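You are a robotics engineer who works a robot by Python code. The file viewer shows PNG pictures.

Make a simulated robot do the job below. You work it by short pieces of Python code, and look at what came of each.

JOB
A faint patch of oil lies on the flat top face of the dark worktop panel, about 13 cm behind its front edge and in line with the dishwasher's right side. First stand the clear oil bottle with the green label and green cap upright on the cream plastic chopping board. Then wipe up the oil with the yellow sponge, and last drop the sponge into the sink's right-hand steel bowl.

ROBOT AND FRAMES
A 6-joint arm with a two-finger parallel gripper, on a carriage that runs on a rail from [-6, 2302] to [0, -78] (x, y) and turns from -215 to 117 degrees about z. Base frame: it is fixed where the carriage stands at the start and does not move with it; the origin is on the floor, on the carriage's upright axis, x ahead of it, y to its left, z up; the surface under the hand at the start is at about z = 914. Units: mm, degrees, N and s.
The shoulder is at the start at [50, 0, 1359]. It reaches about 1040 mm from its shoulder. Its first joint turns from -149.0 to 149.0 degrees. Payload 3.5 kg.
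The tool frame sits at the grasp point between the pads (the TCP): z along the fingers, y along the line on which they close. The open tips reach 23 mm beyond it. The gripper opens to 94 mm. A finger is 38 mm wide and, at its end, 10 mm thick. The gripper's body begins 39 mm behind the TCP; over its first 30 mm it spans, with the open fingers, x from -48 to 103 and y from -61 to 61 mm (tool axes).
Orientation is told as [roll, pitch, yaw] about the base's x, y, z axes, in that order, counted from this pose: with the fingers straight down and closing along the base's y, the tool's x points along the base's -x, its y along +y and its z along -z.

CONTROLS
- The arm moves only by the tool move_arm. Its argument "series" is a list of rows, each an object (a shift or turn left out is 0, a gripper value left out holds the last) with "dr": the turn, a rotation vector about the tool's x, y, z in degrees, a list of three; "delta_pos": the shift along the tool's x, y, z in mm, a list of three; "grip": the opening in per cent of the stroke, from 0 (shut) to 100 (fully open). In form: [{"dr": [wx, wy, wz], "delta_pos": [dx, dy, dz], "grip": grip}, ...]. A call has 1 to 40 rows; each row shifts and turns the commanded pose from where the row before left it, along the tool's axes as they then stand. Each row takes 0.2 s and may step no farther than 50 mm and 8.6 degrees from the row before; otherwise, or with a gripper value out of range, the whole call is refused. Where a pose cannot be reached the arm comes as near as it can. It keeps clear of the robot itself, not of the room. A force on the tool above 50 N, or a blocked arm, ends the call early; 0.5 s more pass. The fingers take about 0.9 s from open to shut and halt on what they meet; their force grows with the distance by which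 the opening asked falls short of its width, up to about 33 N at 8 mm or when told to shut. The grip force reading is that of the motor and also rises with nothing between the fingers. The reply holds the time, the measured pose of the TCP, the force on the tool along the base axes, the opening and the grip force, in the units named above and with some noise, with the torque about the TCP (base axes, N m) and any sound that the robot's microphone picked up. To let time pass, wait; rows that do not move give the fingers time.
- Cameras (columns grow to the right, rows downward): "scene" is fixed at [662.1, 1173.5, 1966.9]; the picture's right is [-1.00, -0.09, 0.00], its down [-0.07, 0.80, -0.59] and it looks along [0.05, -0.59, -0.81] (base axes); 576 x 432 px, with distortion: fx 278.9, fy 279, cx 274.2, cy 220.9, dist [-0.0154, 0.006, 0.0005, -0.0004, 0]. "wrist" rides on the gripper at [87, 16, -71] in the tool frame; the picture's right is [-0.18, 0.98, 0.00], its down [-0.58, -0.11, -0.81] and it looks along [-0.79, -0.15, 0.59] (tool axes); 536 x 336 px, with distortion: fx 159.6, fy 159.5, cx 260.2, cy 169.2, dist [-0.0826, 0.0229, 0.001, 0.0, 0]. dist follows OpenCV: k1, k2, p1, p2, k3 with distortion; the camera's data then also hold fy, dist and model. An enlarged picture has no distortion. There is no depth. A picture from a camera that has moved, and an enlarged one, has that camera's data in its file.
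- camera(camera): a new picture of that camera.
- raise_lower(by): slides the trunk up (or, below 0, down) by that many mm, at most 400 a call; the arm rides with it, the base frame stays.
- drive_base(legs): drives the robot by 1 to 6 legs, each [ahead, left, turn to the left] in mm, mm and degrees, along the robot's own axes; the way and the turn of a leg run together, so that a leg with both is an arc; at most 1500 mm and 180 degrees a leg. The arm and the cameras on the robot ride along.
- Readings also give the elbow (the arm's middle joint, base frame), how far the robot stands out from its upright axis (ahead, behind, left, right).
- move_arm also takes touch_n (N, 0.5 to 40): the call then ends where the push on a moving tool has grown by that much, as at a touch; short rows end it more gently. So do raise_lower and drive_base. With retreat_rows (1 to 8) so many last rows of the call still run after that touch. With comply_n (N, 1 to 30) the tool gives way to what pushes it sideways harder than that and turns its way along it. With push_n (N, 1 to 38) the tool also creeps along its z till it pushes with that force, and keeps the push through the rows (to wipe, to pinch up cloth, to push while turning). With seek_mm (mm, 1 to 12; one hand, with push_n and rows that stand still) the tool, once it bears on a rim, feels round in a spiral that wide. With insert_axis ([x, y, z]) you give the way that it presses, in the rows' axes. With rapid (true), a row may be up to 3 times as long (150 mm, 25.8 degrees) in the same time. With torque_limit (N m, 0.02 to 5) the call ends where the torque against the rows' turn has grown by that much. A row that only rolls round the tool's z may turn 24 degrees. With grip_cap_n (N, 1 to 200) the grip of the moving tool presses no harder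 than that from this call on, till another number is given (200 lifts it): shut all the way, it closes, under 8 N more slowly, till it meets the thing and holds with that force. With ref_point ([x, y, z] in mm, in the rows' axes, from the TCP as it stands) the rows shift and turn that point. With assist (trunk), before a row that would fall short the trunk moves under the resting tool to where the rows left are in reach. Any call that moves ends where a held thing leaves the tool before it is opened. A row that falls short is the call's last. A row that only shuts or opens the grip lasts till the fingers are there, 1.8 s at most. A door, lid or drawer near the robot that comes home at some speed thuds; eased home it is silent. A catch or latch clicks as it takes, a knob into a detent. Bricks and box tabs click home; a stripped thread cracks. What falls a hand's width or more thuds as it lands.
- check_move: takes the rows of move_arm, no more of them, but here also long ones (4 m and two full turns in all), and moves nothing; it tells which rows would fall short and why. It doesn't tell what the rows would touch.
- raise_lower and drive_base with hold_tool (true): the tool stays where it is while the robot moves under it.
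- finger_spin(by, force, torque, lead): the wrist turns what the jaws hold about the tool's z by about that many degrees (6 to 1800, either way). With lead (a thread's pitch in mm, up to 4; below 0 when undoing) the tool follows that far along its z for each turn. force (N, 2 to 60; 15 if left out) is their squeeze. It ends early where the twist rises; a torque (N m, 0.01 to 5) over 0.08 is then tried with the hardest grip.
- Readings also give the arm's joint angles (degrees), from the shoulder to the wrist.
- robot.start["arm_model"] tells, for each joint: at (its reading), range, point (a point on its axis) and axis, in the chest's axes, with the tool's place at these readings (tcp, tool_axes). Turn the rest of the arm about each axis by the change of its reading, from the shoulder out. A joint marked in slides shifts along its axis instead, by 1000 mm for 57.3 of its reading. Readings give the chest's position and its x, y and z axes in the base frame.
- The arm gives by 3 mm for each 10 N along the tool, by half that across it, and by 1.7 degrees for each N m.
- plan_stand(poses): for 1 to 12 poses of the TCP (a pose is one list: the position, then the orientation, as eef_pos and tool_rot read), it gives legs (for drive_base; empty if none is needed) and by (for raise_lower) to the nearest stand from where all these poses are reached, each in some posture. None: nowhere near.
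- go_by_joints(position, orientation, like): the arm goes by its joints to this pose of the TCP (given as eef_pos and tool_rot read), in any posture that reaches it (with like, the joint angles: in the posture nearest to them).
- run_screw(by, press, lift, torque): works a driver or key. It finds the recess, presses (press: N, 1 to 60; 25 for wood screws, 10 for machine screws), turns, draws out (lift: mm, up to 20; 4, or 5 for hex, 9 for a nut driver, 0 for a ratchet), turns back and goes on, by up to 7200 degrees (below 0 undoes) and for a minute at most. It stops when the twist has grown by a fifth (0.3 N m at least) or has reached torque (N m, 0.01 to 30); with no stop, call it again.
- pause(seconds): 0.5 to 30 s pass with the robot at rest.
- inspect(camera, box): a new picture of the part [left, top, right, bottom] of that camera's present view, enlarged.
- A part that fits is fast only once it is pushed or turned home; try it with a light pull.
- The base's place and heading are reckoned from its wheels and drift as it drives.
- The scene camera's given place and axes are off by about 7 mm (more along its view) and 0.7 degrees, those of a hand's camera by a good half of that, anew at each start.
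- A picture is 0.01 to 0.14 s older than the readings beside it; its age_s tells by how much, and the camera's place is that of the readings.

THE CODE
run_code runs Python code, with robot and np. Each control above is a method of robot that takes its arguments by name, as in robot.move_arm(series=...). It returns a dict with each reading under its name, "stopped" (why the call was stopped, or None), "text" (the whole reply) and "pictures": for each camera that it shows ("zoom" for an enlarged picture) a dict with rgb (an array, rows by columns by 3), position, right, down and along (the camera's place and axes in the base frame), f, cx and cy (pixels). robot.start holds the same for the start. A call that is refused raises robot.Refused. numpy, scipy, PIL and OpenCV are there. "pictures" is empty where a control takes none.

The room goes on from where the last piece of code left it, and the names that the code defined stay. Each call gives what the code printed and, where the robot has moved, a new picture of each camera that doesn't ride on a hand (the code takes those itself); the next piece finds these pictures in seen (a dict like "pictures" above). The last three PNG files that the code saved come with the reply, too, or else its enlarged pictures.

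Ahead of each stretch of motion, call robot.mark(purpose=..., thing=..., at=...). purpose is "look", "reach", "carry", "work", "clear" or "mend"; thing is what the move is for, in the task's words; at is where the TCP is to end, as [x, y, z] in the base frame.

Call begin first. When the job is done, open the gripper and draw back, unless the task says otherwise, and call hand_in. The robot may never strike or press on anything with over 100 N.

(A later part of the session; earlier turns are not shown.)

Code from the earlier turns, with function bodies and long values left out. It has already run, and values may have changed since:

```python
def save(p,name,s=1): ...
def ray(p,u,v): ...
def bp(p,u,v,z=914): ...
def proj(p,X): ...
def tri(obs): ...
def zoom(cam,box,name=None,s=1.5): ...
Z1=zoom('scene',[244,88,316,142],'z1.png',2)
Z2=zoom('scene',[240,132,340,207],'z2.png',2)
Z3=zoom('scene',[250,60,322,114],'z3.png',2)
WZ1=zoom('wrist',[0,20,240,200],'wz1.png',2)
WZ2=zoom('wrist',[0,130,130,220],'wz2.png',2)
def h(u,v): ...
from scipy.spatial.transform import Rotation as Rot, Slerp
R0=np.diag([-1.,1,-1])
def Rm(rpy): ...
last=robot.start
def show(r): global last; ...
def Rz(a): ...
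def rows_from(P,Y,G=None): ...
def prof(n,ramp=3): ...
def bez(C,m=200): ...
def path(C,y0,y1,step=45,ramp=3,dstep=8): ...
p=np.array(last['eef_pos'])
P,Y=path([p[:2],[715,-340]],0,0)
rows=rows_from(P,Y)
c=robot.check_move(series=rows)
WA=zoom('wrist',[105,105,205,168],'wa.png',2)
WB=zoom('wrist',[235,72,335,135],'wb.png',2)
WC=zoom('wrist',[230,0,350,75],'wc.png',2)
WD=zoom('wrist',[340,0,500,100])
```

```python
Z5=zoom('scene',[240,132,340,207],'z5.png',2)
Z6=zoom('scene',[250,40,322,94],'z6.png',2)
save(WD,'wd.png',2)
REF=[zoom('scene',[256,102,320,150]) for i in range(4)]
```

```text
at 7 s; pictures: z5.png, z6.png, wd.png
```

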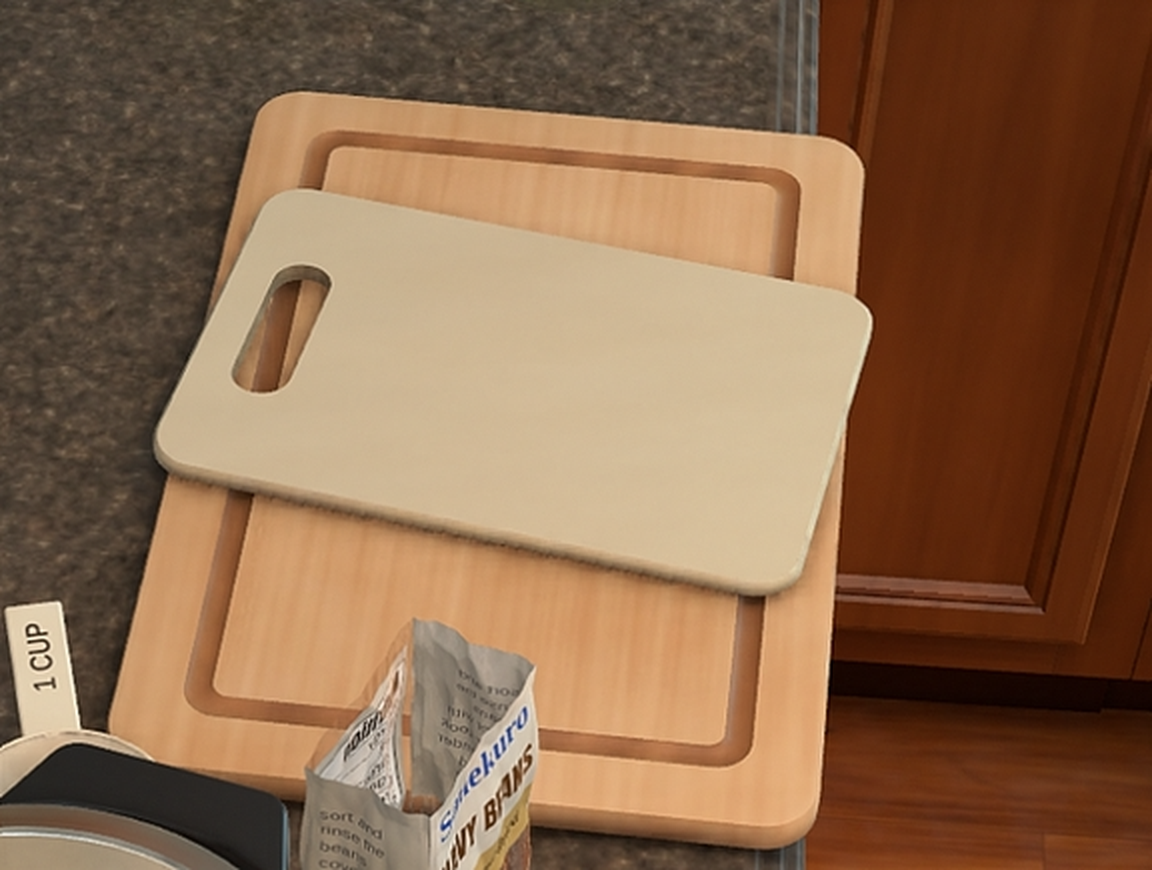

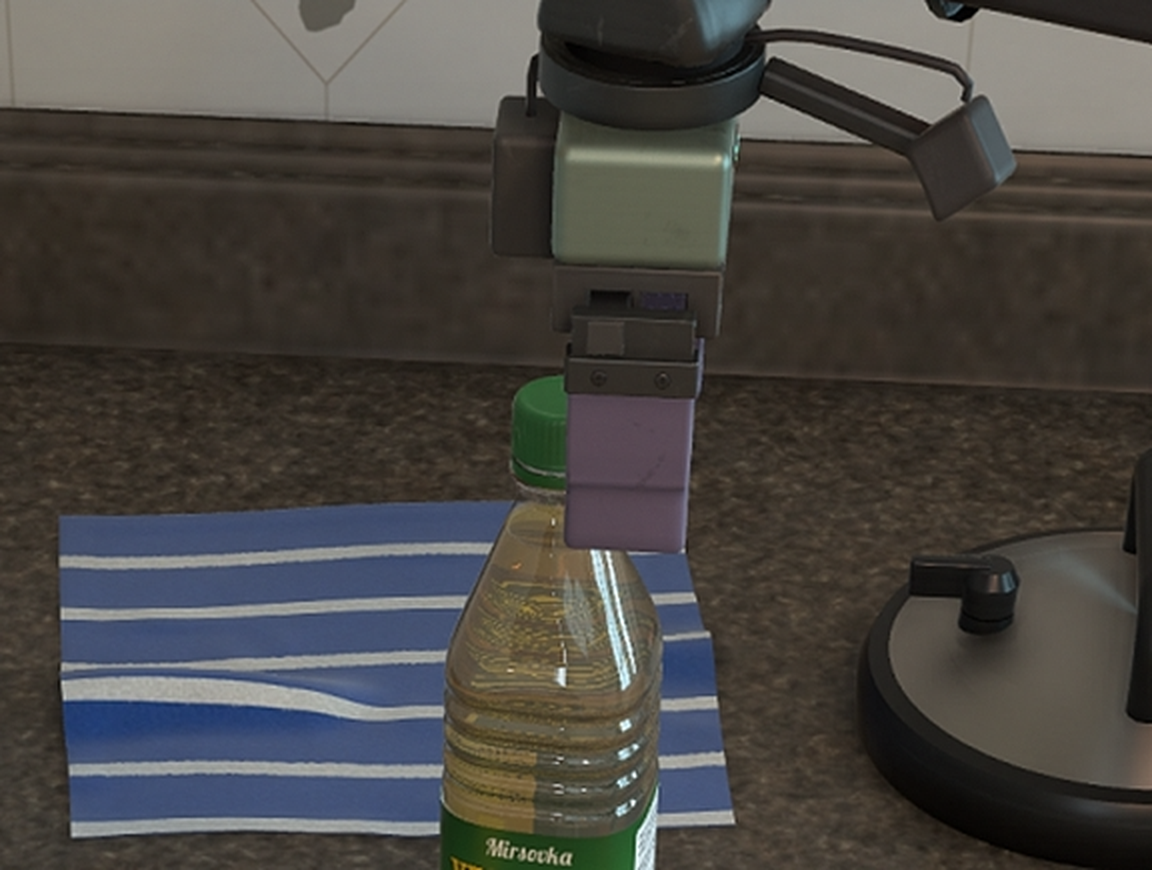

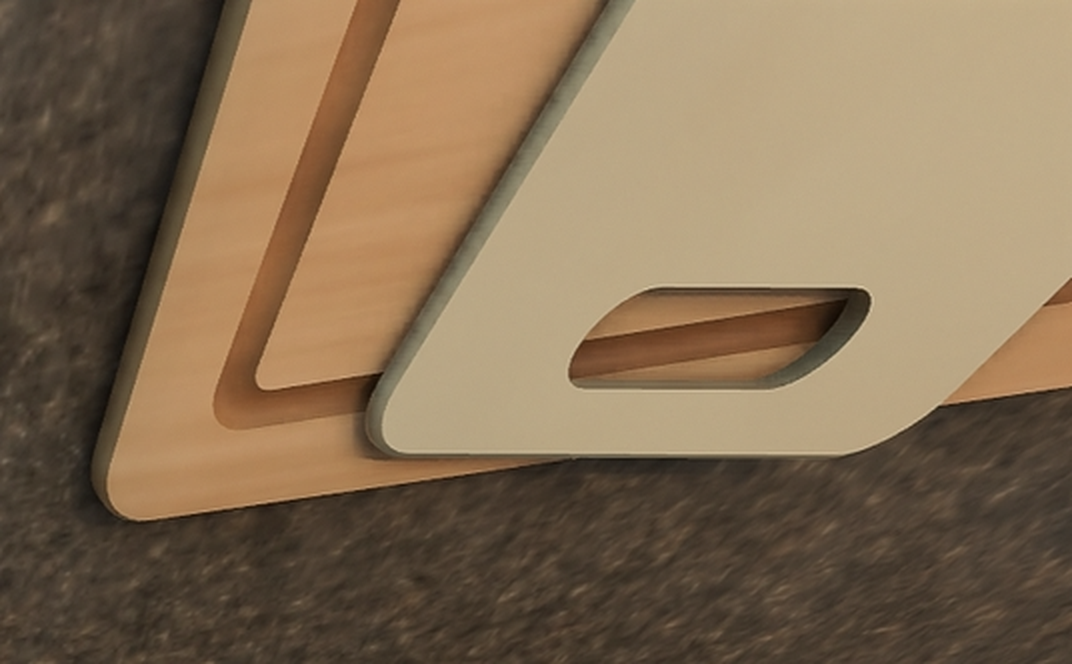

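```python
print('cap',tri([(WA,*h(500,422)),(Z3,*h(563,76))]))
for z in (1170,1180,1190,1200): print(z,bp(WA,*h(500,422),z), np.linalg.norm(bp(WA,*h(345,372),z)-bp(WA,*h(655,470),z)))
sp=[(312,292),(739,207),(736,436),(361,508)]
for z in (936,940,944,948):
    Q=np.array([bp(WB,*h(*q),z) for q in sp]); print(z,Q[:,:2].tolist().__repr__() if 0 else Q[:,:2].ravel(),Q.mean(0))
print('bottom',bp(WB,*h(313,255)),bp(WB,*h(725,165)))
for a,b in [((312,292),(547,325)),((739,207),(708,300)),((736,436),(840,368)),((361,508),(691,391)),((725,165),(724,270))]:
    print(tri([(WB,*h(*a)),(WZ2,*h(*b))]))
print('groove',tri([(WD,*h(259,387)),(WZ2,*h(858,196))]),bp(WD,*h(259,387),934))
print('slot',tri([(WD,*h(718,338)),(WZ1,*h(637,501))]),bp(WD,*h(718,338),942),bp(Z5,*h(281,329),942))
print('board',[bp(Z5,*h(*q),942) for q in [(275,183),(145,455),(790,590),(882,297)]])
print('patch',np.array([bp(WC,*h(*q))[:2] for q in [(415,0),(325,125),(302,210),(335,325),(410,367),(490,335),(540,295),(630,288),(685,230),(713,90),(708,0)]]))
p=np.array(last['eef_pos'])
print(proj(Z6,p+[19,57,-23])*2,proj(Z6,p+[-19,57,-23])*2)
```

```text
cap (array([ 745. , -495.4, 1198.9]), [8.044529053186938, 8.044529053186832])
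1170 [ 758.6 -518.9 1170. ] 40.386247394094
1180 [ 750.7 -507.3 1180. ] 37.9780036615898
1190 [ 742.9 -495.7 1190. ] 35.56975992908568
1200 [ 735.  -484.1 1200. ] 33.16151619658156
936 [ 851.2 -356.9  848.7 -245.7  916.7 -243.3  921.3 -353.7] [ 884.5 -299.9  936. ]
940 [ 848.9 -356.6  846.5 -246.5  913.9 -244.1  918.4 -353.4] [ 881.9 -300.1  940. ]
944 [ 846.7 -356.2  844.3 -247.3  911.  -244.9  915.4 -353.1] [ 879.4 -300.4  944. ]
948 [ 844.5 -355.9  842.1 -248.   908.1 -245.7  912.5 -352.8] [ 876.8 -300.6  948. ]
bottom [ 852.9 -356.6  914. ] [ 848.8 -245.6  914. ]
(array([ 854.1, -357.3,  930.7]), [0.03121886462779742, 0.031218864627768017])
(array([ 850.3, -245.1,  932.3]), [0.45452329198424063, 0.4545232919843709])
(array([ 917.9, -242.9,  932.6]), [1.0543291356009779, 1.0543291356010074])
(array([ 923.3, -354.1,  931.9]), [0.8184993489638037, 0.8184993489638842])
(array([ 847.8, -245.9,  914.8]), [0.5480129726059404, 0.5480129726058772])
groove (array([797.5, -91.8, 931.7]), [0.4924070240710679, 0.4924070240712526]) [797.1 -92.9 934. ]
slot (array([806.9,  49.8, 941.5]), [0.2888823758867553, 0.2888823758865092]) [806.9  49.5 942. ] [819.   27.8 942. ]
board [array([833.6, -76.7, 942. ]), array([871.3, 117.3, 942. ]), array([577.3, 175.7, 942. ]), array([537.1, -20.1, 942. ])]
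patch [[ 666.9 -302.2]
 [ 682.7 -325.4]
 [ 696.2 -333.4]
 [ 719.5 -328.7]
 [ 731.8 -310.1]
 [ 729.  -288.5]
 [ 723.3 -275.3]
 [ 726.2 -252.4]
 [ 717.5 -239.1]
 [ 693.8 -234.4]
 [ 679.1 -236.8]]
[571.  589.9] [687.7 595.1]
at 7 s; pictures: none, as the robot has not moved
```

```python
from scipy.optimize import least_squares
def corr(p,x):
    q=dict(p); R=Rot.from_rotvec(np.radians(x[3:])).as_matrix()
    q['position']=np.array(p['position'])+x[:3]
    for k in ('right','down','along'): q[k]=R@np.array(p[k])
    return q
cal=[(Z1,h(312,675),[848.5,-245.7,914]),(Z1,h(127,670),[917.5,-243,914]),(Z5,h(331,148),[797.4,-92,932]),(Z5,h(281,329),[806.9,49.8,941.5]),
(Z6,h(565,547),[714.1+19,-339.7+57,1266.6-23]),(Z6,h(686,552),[714.1-19,-339.7+57,1266.6-23]),
(Z2,h(683,793),[608.3+19,442.3+57,1187.5-23]),(Z2,h(800,801),[608.3-19,442.3+57,1187.5-23]),
(Z5,h(216,692),bp(WZ1,*h(876,466),932)),(Z5,h(722,744),bp(WZ1,*h(714,166),932))]
def res(x): return np.r_[np.concatenate([(proj(corr(p,x),X)-uv)/p['f']*1500/1.5 for p,uv,X in cal]),x[:3]/8,x[3:]/0.7]
s=least_squares(res,np.zeros(6)); XC=s.x; print(np.round(XC,2).tolist(),s.fun)
C=lambda p:corr(p,XC)
print('cap',tri([(WA,*h(500,422)),(C(Z3),*h(563,76))]))
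print('bottle front bottom',bp(C(Z3),*h(535,824)),bp(C(Z3),*h(441,790)),bp(C(Z3),*h(632,780)))
print('patch scene',np.array([bp(C(Z1),*h(*q))[:2] for q in [(625,610),(700,563),(770,595),(812,655),(780,715),(710,725),(645,700)]]))
B=np.array([bp(C(Z5),*h(*q),941.5) for q in [(275,183),(145,455),(790,590),(882,297)]]); print('board',B,B.mean(0))
for a,b in [((312,292),(331,461)),((739,207),(315,632)),((736,436),(123,627)),((361,508),(152,455))]:
    print(tri([(WB,*h(*a)),(C(Z1),*h(*b))]))
def onplane(p,u,v,ax,val):
    o,d=ray(p,u,v); return o+d*(val-o[ax])/d[ax]
for v in (97,147,165,180): print(v,onplane(C(Z3),*h(562,v),1,-480))
print(onplane(C(Z3),*h(512,100),1,-497),onplane(C(Z3),*h(613,105),1,-497))
```

```text
[16.05, 4.02, -0.12, 0.38, 1.19, -0.15] [-1.   0.8 -0.2 -0.   1.5  0.8  1.5  0.4  0.2 -1.  -0.7 -0.4 -0.5 -0.3
 -0.6  0.2  0.1 -0.3 -0.3  0.2  2.   0.5 -0.   0.5  1.7 -0.2]
cap (array([ 745.1, -498.8, 1187.8]), [0.40164903152289155, 0.40164903152265824])
bottle front bottom [ 739.7 -457.9  914. ] [ 779.8 -477.2  914. ] [ 702.  -493.7  914. ]
patch scene [[ 731.5 -301.8]
 [ 704.4 -335.1]
 [ 676.1 -317.8]
 [ 658.2 -282. ]
 [ 668.6 -243.9]
 [ 694.7 -234.9]
 [ 720.1 -247.1]]
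board [[823.4 -53.  941.5]
 [861.3 138.4 941.5]
 [569.8 190.7 941.5]
 [529.3  -3.7 941.5]] [696.   68.1 941.5]
(array([ 852. , -356.9,  933.2]), [0.6132246051453065, 0.6132246051450465])
(array([ 846.9, -245.5,  935.9]), [1.6565250516287977, 1.6565250516285694])
(array([ 918.2, -242.7,  933.4]), [0.3375408097396038, 0.3375408097394465])
(array([ 922.3, -353.6,  933. ]), [0.9906063137941632, 0.9906063137943956])
97 [ 744.5 -480.  1189.6]
147 [ 743.6 -480.  1172.1]
165 [ 743.3 -480.  1165.8]
180 [ 743.  -480.  1160.4]
[ 763.4 -497.  1179.5] [ 726.5 -497.  1180. ]
at 7 s; pictures: none, as the robot has not moved
```

```python
robot.mark(purpose='reach',thing='oil bottle',at=[745,-498.5,1183])
p=np.array(last['eef_pos'])
P,Y=path([p[:2],[744.5,-498.5]],0,0)
rows=rows_from(P,Y,np.linspace(100,70,len(P)))
show(robot.move_arm(series=rows))
WF=zoom('wrist',[180,30,360,160],'wf.png',2)
print(proj(WF,[745,-498.5,1188])*2)
```

```text
{'clock': 8.7, 'eef_pos': [744.8, -498.6, 1265.9], 'tool_rot': [-0.1, 0.1, 0.1], 'wrist_force': [-0.2, 0.7, -0.3], 'wrist_torque': [0.01, 0.01, -0.02], 'opening': 65.8, 'grasp_force': 0.0, 'stopped': None, 'joint angles': [31.3, 0.0, 11.0, 12.7, -0.1, -90.1, -31.4], 'robot x, y, heading': [-0.0, -73.3, 0.2], 'trunk travel left (down, up)': [-963.0, 7.0]}
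  > joints allow a turn about the tool's z of: [200.0, -140.0]
[491.8 389.7]
at 9 s; pictures: scene, wf.png
```

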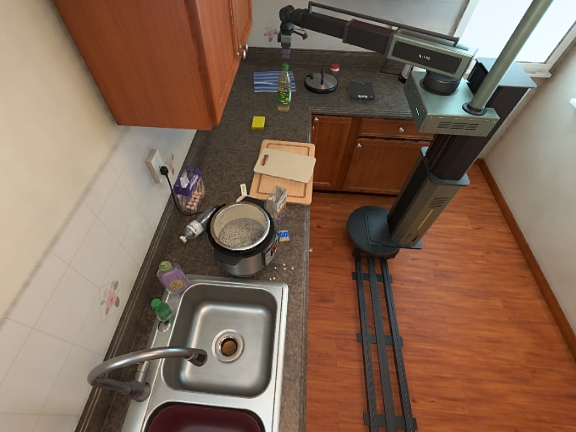

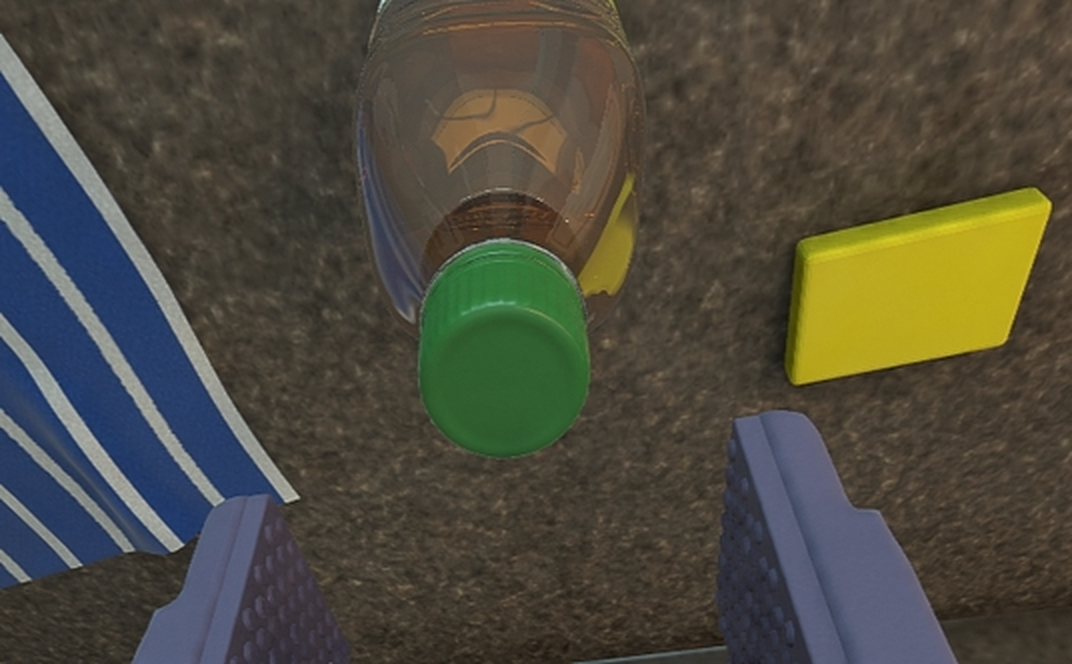

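```python
print(tri([(WA,*h(500,422)),(WF,*h(504,382))]))
p=np.array(last['eef_pos'])
print(proj(WF,p+[-19,-33,-23])*2,proj(WF,p+[-19,33,-23])*2)
show(robot.raise_lower(by=-83))
show(robot.move_arm(series=[{'grip':0}]))
WG=robot.camera(camera='wrist')['pictures']['wrist']; save(WG,'wg.png',2)
Z7=zoom('scene',[235,35,345,118],'z7.png',2)
```

```text
(array([ 742.6, -495.5, 1190.1]), [0.17742508831612983, 0.17742508831603096])
[264.1 507.6] [695.6 440. ]
{'clock': 9.9, 'eef_pos': [744.8, -498.2, 1182.4], 'tool_rot': [-0.2, 0.1, 0.1], 'wrist_force': [-0.5, 0.1, 0.0], 'wrist_torque': [0.01, 0.0, 0.01], 'opening': 65.8, 'grasp_force': 0.0, 'stopped': None, 'joint angles': [31.3, 0.0, 11.0, 12.7, -0.1, -90.0, -31.4], 'robot x, y, heading': [-0.0, -73.3, 0.2], 'trunk travel left (down, up)': [-880.0, 90.0]}
{'clock': 11.3, 'eef_pos': [743.7, -497.7, 1183.1], 'tool_rot': [-0.2, 0.0, 0.2], 'wrist_force': [1.0, -0.8, 1.8], 'wrist_torque': [0.03, 0.01, 0.0], 'opening': 35.7, 'grasp_force': 33.0, 'stopped': None, 'joint angles': [31.3, 0.0, 11.0, 12.6, -0.1, -89.9, -31.4], 'robot x, y, heading': [-0.0, -73.3, 0.2], 'trunk travel left (down, up)': [-880.0, 90.0]}
  > mean force: [0.25, -0.84, 1.94]
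  > joints allow a turn about the tool's z of: [200.0, -140.0]
at 11 s; pictures: scene, wg.png, z7.png
```

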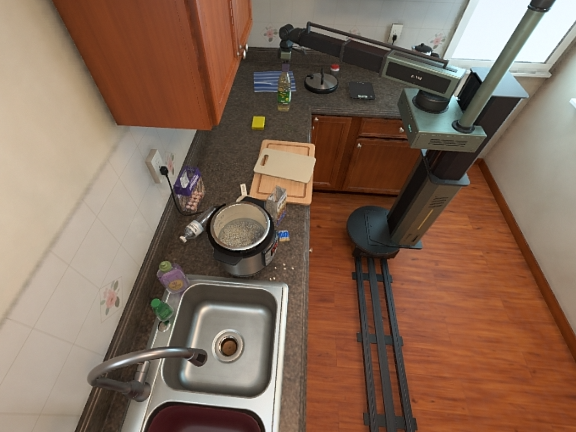

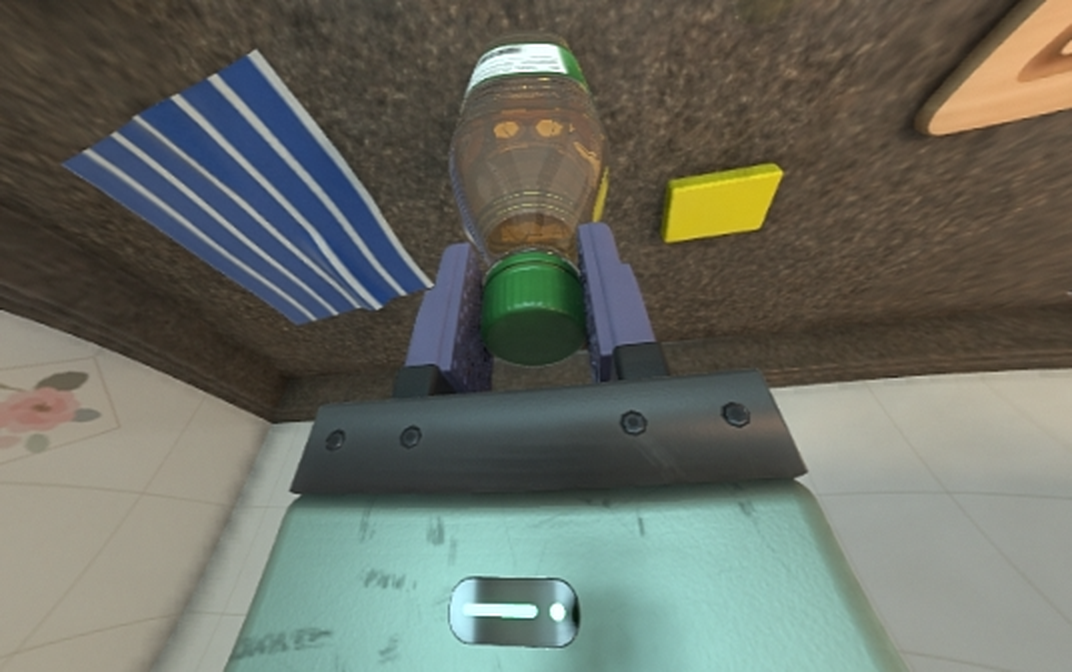

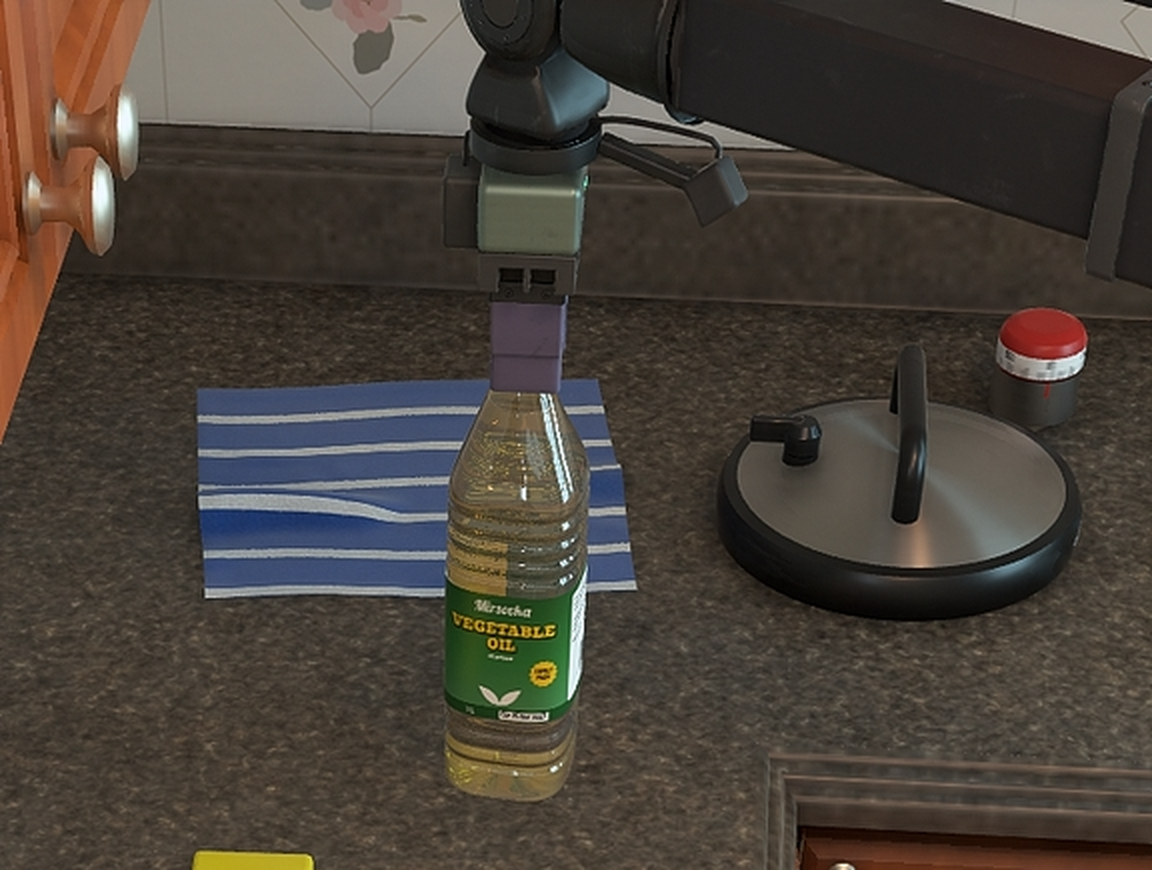

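```python
robot.mark(purpose='carry',thing='oil bottle',at=[742,59,1210])
r=show(robot.raise_lower(by=65))
if r['stopped'] is None and r['opening']>33 and r['wrist_force'][2]<-2:
    p=np.array(last['eef_pos'])
    P,Y=path([p[:2],[742,59]],0,0,step=36,ramp=5)
    print(len(P))
    show(robot.move_arm(series=rows_from(P,Y)))
WG2=robot.camera(camera='wrist')['pictures']['wrist']; save(WG2,'wg.png',2)
Z7=zoom('scene',[215,80,355,185],'z7.png',2)
```

```text
{'clock': 12.5, 'eef_pos': [743.7, -497.7, 1250.9], 'tool_rot': [-0.1, 0.1, 0.2], 'wrist_force': [0.4, -0.1, -8.7], 'wrist_torque': [0.04, 0.02, -0.01], 'opening': 35.7, 'grasp_force': 33.1, 'stopped': None, 'joint angles': [31.3, 0.0, 11.0, 12.6, -0.1, -90.0, -31.4], 'robot x, y, heading': [-0.0, -73.3, 0.2], 'trunk travel left (down, up)': [-945.0, 25.0]}
22
{'clock': 17.3, 'eef_pos': [744.0, 58.0, 1250.6], 'tool_rot': [-0.1, 0.1, 0.2], 'wrist_force': [-1.1, 0.6, -8.8], 'wrist_torque': [-0.01, 0.04, 0.01], 'opening': 35.7, 'grasp_force': 33.1, 'stopped': None, 'joint angles': [-11.0, 0.0, 8.1, 9.4, -0.1, -90.1, 10.9], 'robot x, y, heading': [-0.0, -73.3, 0.2], 'trunk travel left (down, up)': [-945.0, 25.0]}
  > joints allow a turn about the tool's z of: [160.0, -180.0]
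at 17 s; pictures: scene, wg.png, z7.png
```

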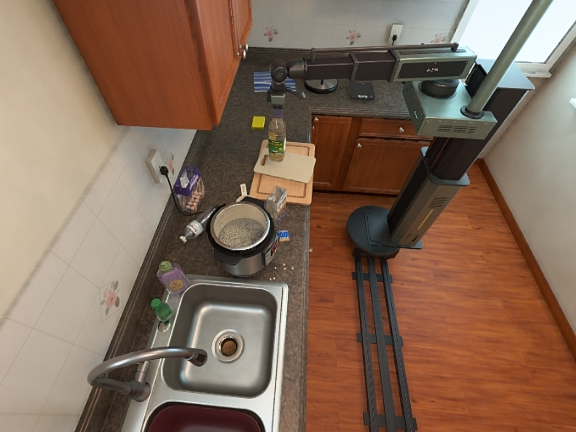

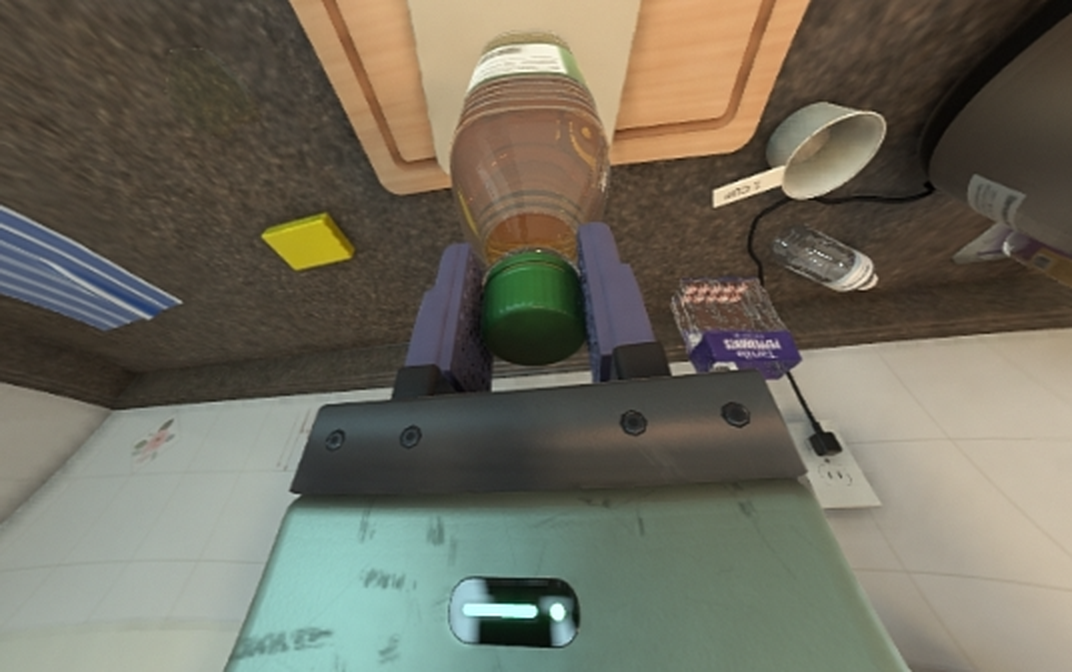

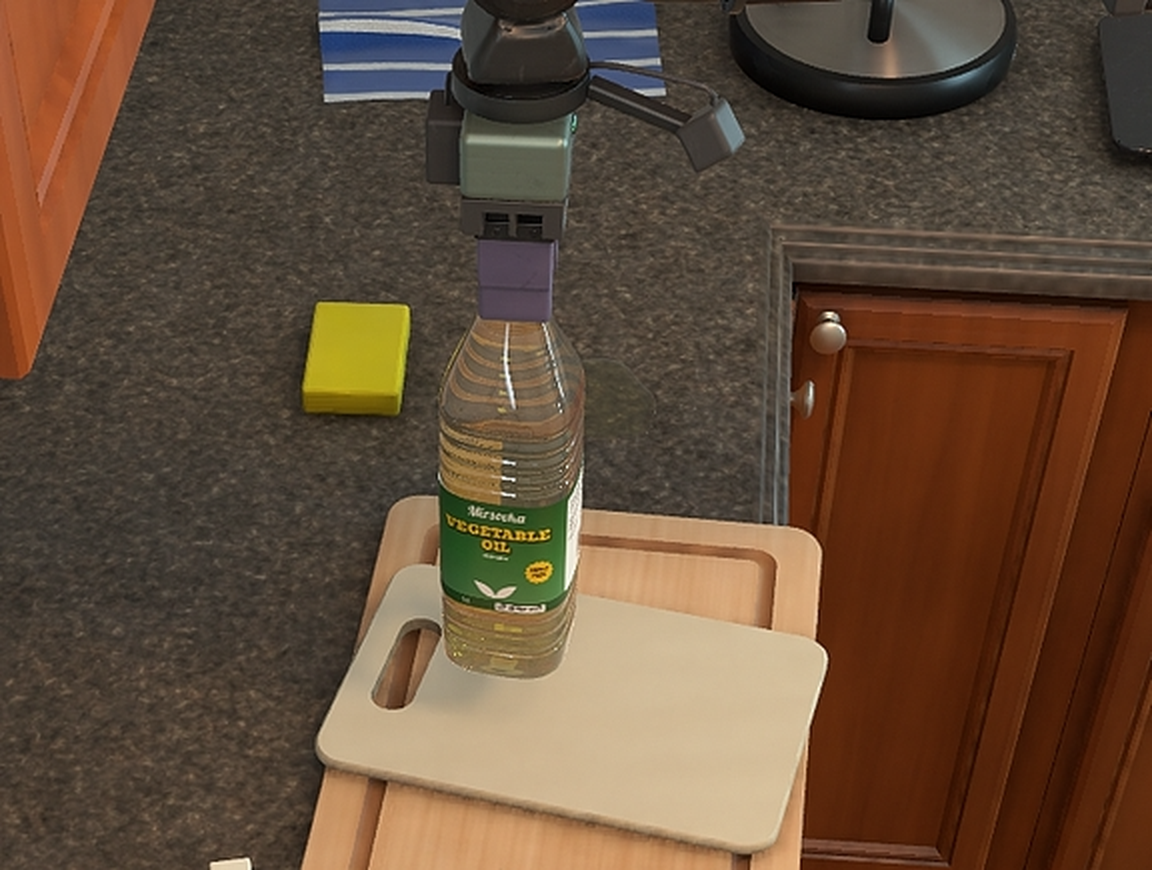

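```python
r=show(robot.raise_lower(by=-44,touch_n=6))
Z7=zoom('scene',[215,80,355,185],'z7.png',2)
```

```text
{'clock': 20.5, 'eef_pos': [742.7, 58.5, 1212.2], 'tool_rot': [-0.1, 0.0, 0.2], 'wrist_force': [-1.0, -0.4, -9.0], 'wrist_torque': [0.02, 0.03, 0.02], 'opening': 35.7, 'grasp_force': 32.6, 'stopped': 'the force on the tool changed by as much as was asked; the commanded pose is now the measured one', 'joint angles': [-11.0, 0.0, 8.1, 9.5, -0.1, -90.1, 10.9], 'robot x, y, heading': [-0.0, -73.3, 0.2], 'trunk travel left (down, up)': [-907.0, 63.0]}
  > stopped: the force on the tool changed by as much as was asked; the commanded pose is now the measured one
at 21 s; pictures: scene, z7.png
```

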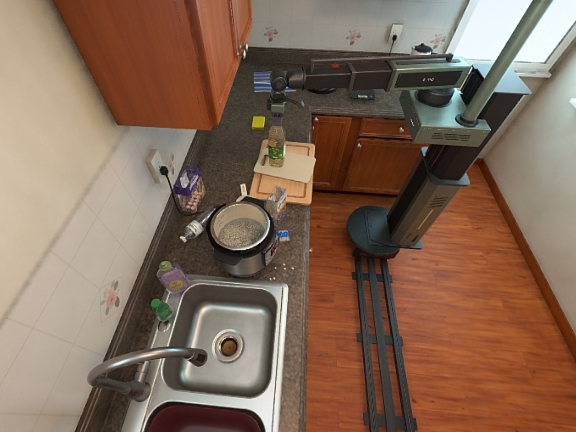

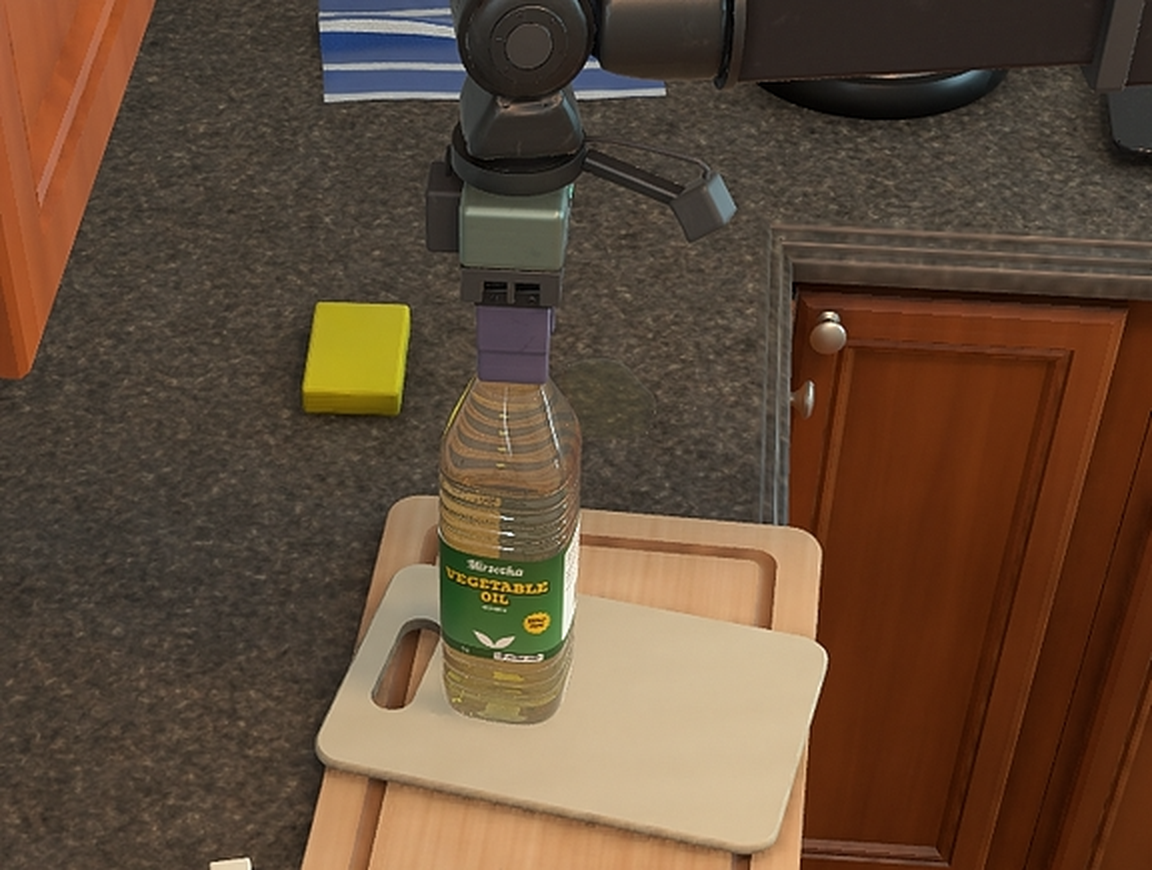

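```python
r=show(robot.raise_lower(by=-3))
```

```text
{'clock': 21.2, 'eef_pos': [743.9, 58.7, 1210.1], 'tool_rot': [-0.1, 0.1, 0.2], 'wrist_force': [-0.9, -1.0, -4.4], 'wrist_torque': [-0.01, 0.03, -0.01], 'opening': 35.7, 'grasp_force': 32.9, 'stopped': None, 'joint angles': [-11.0, 0.0, 8.1, 9.5, -0.1, -90.1, 10.9], 'robot x, y, heading': [-0.0, -73.3, 0.2], 'trunk travel left (down, up)': [-904.0, 66.0]}
at 21 s; pictures: scene
```

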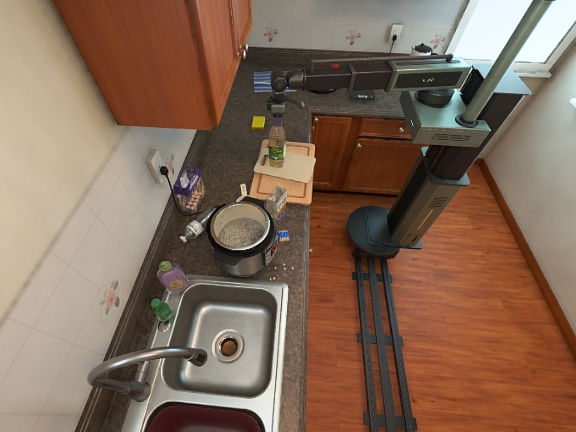

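```python
p=np.array(last['eef_pos'])
P,Y=path([p[:2],[650,62],[620,20],[660,-200],[770,-290]],0,0,step=42,ramp=3)
n=len(P); k0=4
f=np.r_[np.zeros(k0),prof(n-1-k0,1)]
Y=0.2+f*(-88.2); print(n,np.abs(np.diff(Y)).max())
def clear(P,Y,c):
    m=1e9
    for t in np.linspace(0,len(P)-1,300):
        q=np.array([np.interp(t,range(len(P)),P[:,i]) for i in (0,1)]); y=np.interp(t,range(len(P)),Y)
        l=Rz(y)[:2,:2].T@(np.array(c)-q)
        d=np.hypot(max(abs(l[0])-20,0),max(abs(abs(l[1])-54)-7,0)); m=min(m,d-19)
    return m
cl=clear(P,Y,p[:2]); print('clearance',cl)
rows=rows_from(P,Y)
c=robot.check_move(series=rows); print(c['text'])
if cl>15 and np.abs(np.diff(Y)).max()<8.55 and 'every row' in c['text']:
    robot.mark(purpose='clear',thing='oil bottle',at=[float(x) for x in p])
    r=show(robot.move_arm(series=[{'grip':100}]))
    if r['opening']>88:
        robot.mark(purpose='reach',thing='yellow sponge',at=[884,-300,944])
        show(robot.move_arm(series=rows))
        W2=robot.camera(camera='wrist')['pictures']['wrist']; save(W2,'w2.png',2)
        Z7=zoom('scene',[215,80,355,185],'z7.png',2)
```

```text
15 9.800000000000004
clearance 27.407281771960044
every row is in reach
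at 21 s; pictures: scene
```

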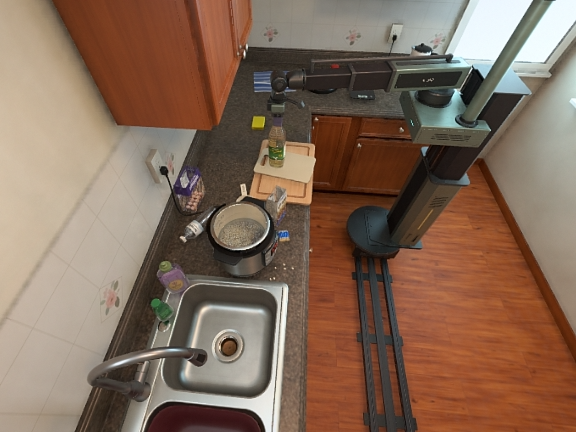

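```python
P,Y=path([p[:2],[650,62],[620,20],[660,-200],[770,-290]],0,0,step=35,ramp=3)
n=len(P); k0=4
f=np.r_[np.zeros(k0),prof(n-1-k0,1)]
Y=0.2+f*(-88.2); print(n,np.abs(np.diff(Y)).max())
cl=clear(P,Y,p[:2]); print('clearance',cl)
rows=rows_from(P,Y)
c=robot.check_move(series=rows); print(c['text'])
if cl>15 and np.abs(np.diff(Y)).max()<8.55 and 'every row' in c['text']:
    robot.mark(purpose='clear',thing='oil bottle',at=[float(x) for x in p])
    r=show(robot.move_arm(series=[{'grip':100}]))
    if r['opening']>88:
        robot.mark(purpose='reach',thing='yellow sponge',at=[884,-300,944])
        show(robot.move_arm(series=rows))
        W2=robot.camera(camera='wrist')['pictures']['wrist']; save(W2,'w2.png',2)
        Z7=zoom('scene',[215,80,355,185],'z7.png',2)
```

```text
17 8.01818181818183
clearance 27.389935807165557
every row is in reach
{'clock': 22.7, 'eef_pos': [743.5, 59.0, 1209.9], 'tool_rot': [-0.1, 0.1, 0.2], 'wrist_force': [-0.3, 1.0, -0.6], 'wrist_torque': [0.02, -0.01, 0.01], 'opening': 93.7, 'grasp_force': 0.1, 'stopped': None, 'joint angles': [-11.0, 0.0, 8.1, 9.5, -0.1, -90.1, 10.9], 'robot x, y, heading': [-0.0, -73.3, 0.2], 'trunk travel left (down, up)': [-907.0, 63.0]}
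  > mean force: [-0.38, 0.0, -2.77]
  > joints allow a turn about the tool's z of: [160.0, -180.0]
{'clock': 23.2, 'eef_pos': [738.3, 58.6, 1209.4], 'tool_rot': [-0.1, 0.1, 0.2], 'wrist_force': [0.2, -0.9, -0.8], 'wrist_torque': [0.0, 0.01, 0.0], 'opening': 93.7, 'grasp_force': 0.1, 'stopped': None, 'joint angles': [-11.0, 0.0, 8.0, 9.3, -0.1, -90.1, 10.9], 'robot x, y, heading': [-0.0, -73.3, 0.2], 'trunk travel left (down, up)': [-907.0, 63.0]}
  > out of reach, approached as far as the arm can: row 1 (row 1: the arm can't take that pose from this posture; short by 5.0 mm and 0.0 degrees)
  > joints allow a turn about the tool's z of: [160.0, -180.0]
at 23 s; pictures: scene, w2.png, z7.png
```

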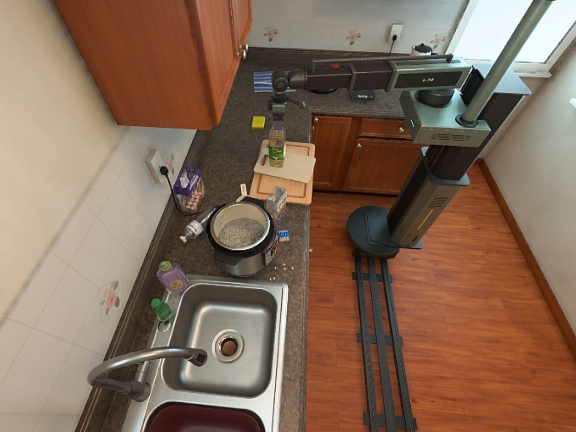

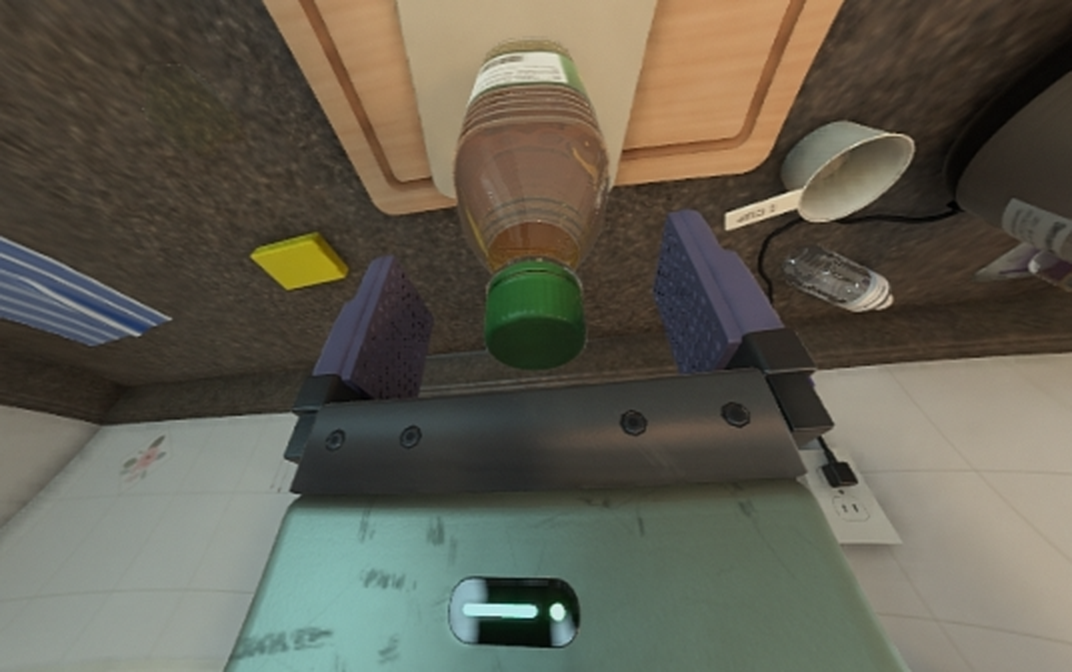

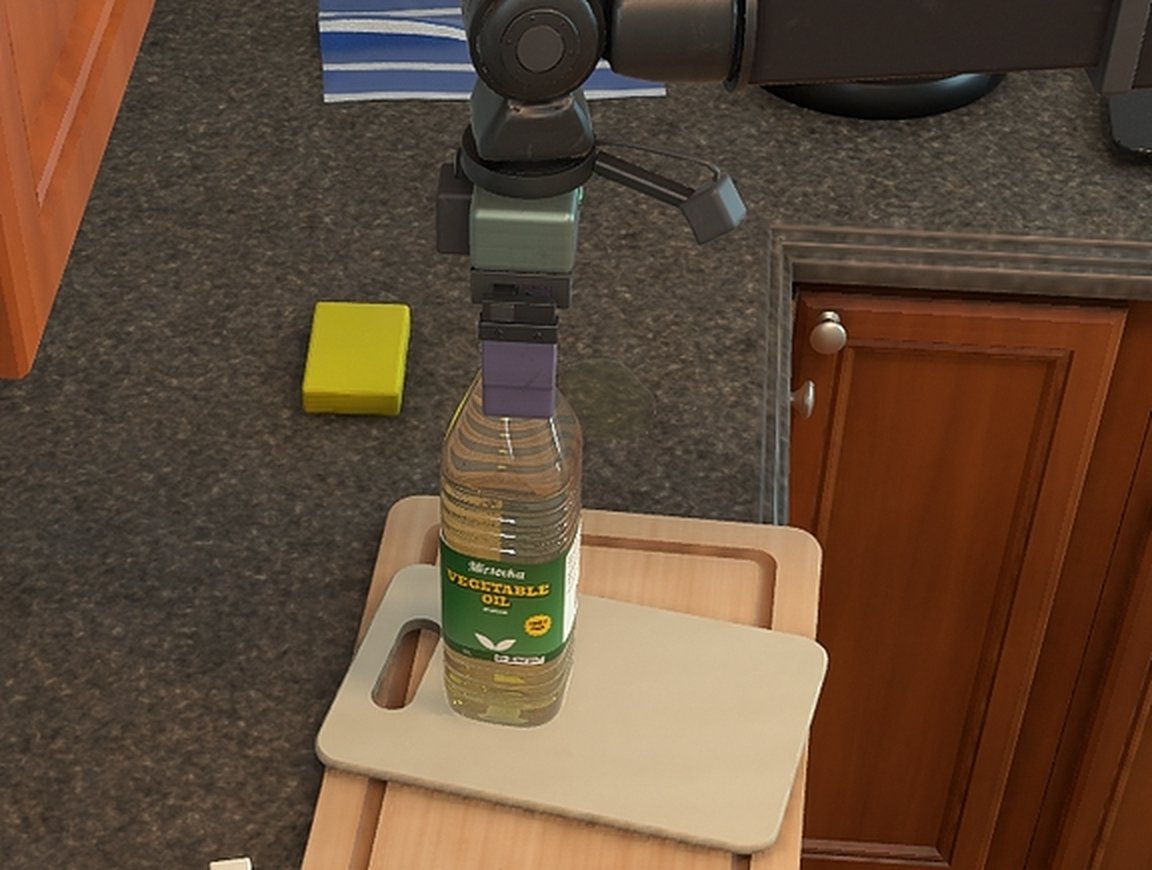

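```python
print(last['text'])
for d in ([0,0,0],[0,0,2],[0,0,-2],[0,0,5],[0,0,-5],[0,0,20],[0,0,-20],[9,0,0],[40,0,0]):
    print(d,robot.check_move(series=[{'delta_pos':d}])['text'][:150])
print(robot.check_move(series=rows)['text'][:300])
```

```text
clock: 23.2
eef_pos: [738.3, 58.6, 1209.4]
tool_rot: [-0.1, 0.1, 0.2]
wrist_force: [0.2, -0.9, -0.8]
wrist_torque: [0.0, 0.01, 0.0]
opening: 93.7
grasp_force: 0.1
joint angles: [-11.0, 0.0, 8.0, 9.3, -0.1, -90.1, 10.9]
elbow: [642.4, 40.5, 1382.5]
out of reach, approached as far as the arm can: row 1 (row 1: the arm can't take that pose from this posture; short by 5.0 mm and 0.0 degrees)
joints allow a turn about the tool's z of: [160.0, -180.0]
trunk travel left (down, up): [-907.0, 63.0]
robot x, y, heading: [-0.0, -73.3, 0.2]
stands out: [787.0, 287.0, 2588.0, 218.0]
chest position: [0.9, -73.9, 1382.5]
chest axes: [[1.0, 0.0, 0.0002], [0.0, 1.0, 0.0], [-0.0002, 0.0, 1.0]]
[0, 0, 0] every row is in reach
[0, 0, 2] every row is in reach
[0, 0, -2] every row is in reach
[0, 0, 5] would fall short: row 1 (row 1: the arm can't take that pose from this posture; short by 5.0 mm and 0.0 degrees; no clear posture reaches the last pos
[0, 0, -5] would fall short: row 1 (row 1: the arm can't take that pose from this posture; short by 5.0 mm and 0.0 degrees; no clear posture reaches the last pos
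[0, 0, 20] would fall short: row 1 (row 1: the arm can't take that pose from this posture; short by 20.0 mm and 0.0 degrees; no clear posture reaches the last po
[0, 0, -20] would fall short: row 1 (row 1: the arm can't take that pose from this posture; short by 20.0 mm and 0.0 degrees; no clear posture reaches the last po
[9, 0, 0] every row is in reach
[40, 0, 0] every row is in reach
every row is in reach
at 23 s; pictures: scene
```

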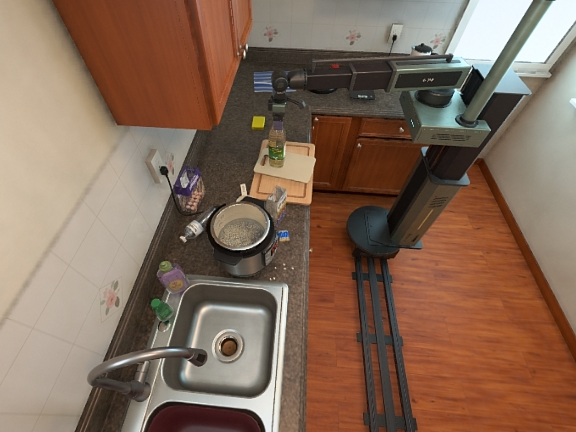

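```python
bottle=np.array([742.5,59])
p=np.array(last['eef_pos'])
P,Y=path([p[:2],[648,62],[620,20],[660,-200],[770,-290]],0,0,step=34,ramp=3)
n=len(P); k0=4
f=np.r_[np.zeros(k0),prof(n-1-k0,1)]
Y=0.2+f*(-88.2); print(n,np.abs(np.diff(Y)).max())
cl=clear(P,Y,bottle); print('clearance',cl)
rows=rows_from(P,Y)
c=robot.check_move(series=rows); print(c['text'])
if cl>15 and np.abs(np.diff(Y)).max()<8.55 and 'every row' in c['text']:
    robot.mark(purpose='reach',thing='yellow sponge',at=[884,-300,944])
    r=show(robot.move_arm(series=rows))
    if np.linalg.norm(np.array(r['eef_pos'][:2])-[770,-290])<8:
        W2=robot.camera(camera='wrist')['pictures']['wrist']; save(W2,'w2.png',2)
        show(robot.raise_lower(by=float(1000-r['eef_pos'][2])))
        W3=robot.camera(camera='wrist')['pictures']['wrist']; save(W3,'w3.png',2)
    Z7=zoom('scene',[215,80,355,185],'z7.png',2)
```

```text
17 8.01818181818183
clearance 27.37410854025832
every row is in reach
{'clock': 27.0, 'eef_pos': [768.7, -289.8, 1210.5], 'tool_rot': [-0.2, -0.2, -88.1], 'wrist_force': [0.2, -0.9, 0.9], 'wrist_torque': [0.01, -0.01, 0.0], 'opening': 93.7, 'grasp_force': 0.0, 'stopped': None, 'joint angles': [16.5, 0.0, 9.5, 10.7, -0.2, -90.1, 71.6], 'robot x, y, heading': [-0.0, -73.3, 0.2], 'trunk travel left (down, up)': [-907.0, 63.0]}
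  > joints allow a turn about the tool's z of: [100.0, -240.0]
{'clock': 29.7, 'eef_pos': [768.4, -289.6, 998.7], 'tool_rot': [-0.2, -0.2, -88.1], 'wrist_force': [-0.2, -0.2, -0.2], 'wrist_torque': [0.0, 0.0, -0.01], 'opening': 93.7, 'grasp_force': 0.0, 'stopped': None, 'joint angles': [16.5, 0.0, 9.4, 10.7, -0.2, -90.1, 71.5], 'robot x, y, heading': [-0.0, -73.3, 0.2], 'trunk travel left (down, up)': [-696.0, 274.0]}
at 30 s; pictures: scene, w2.png, w3.png, z7.png
```

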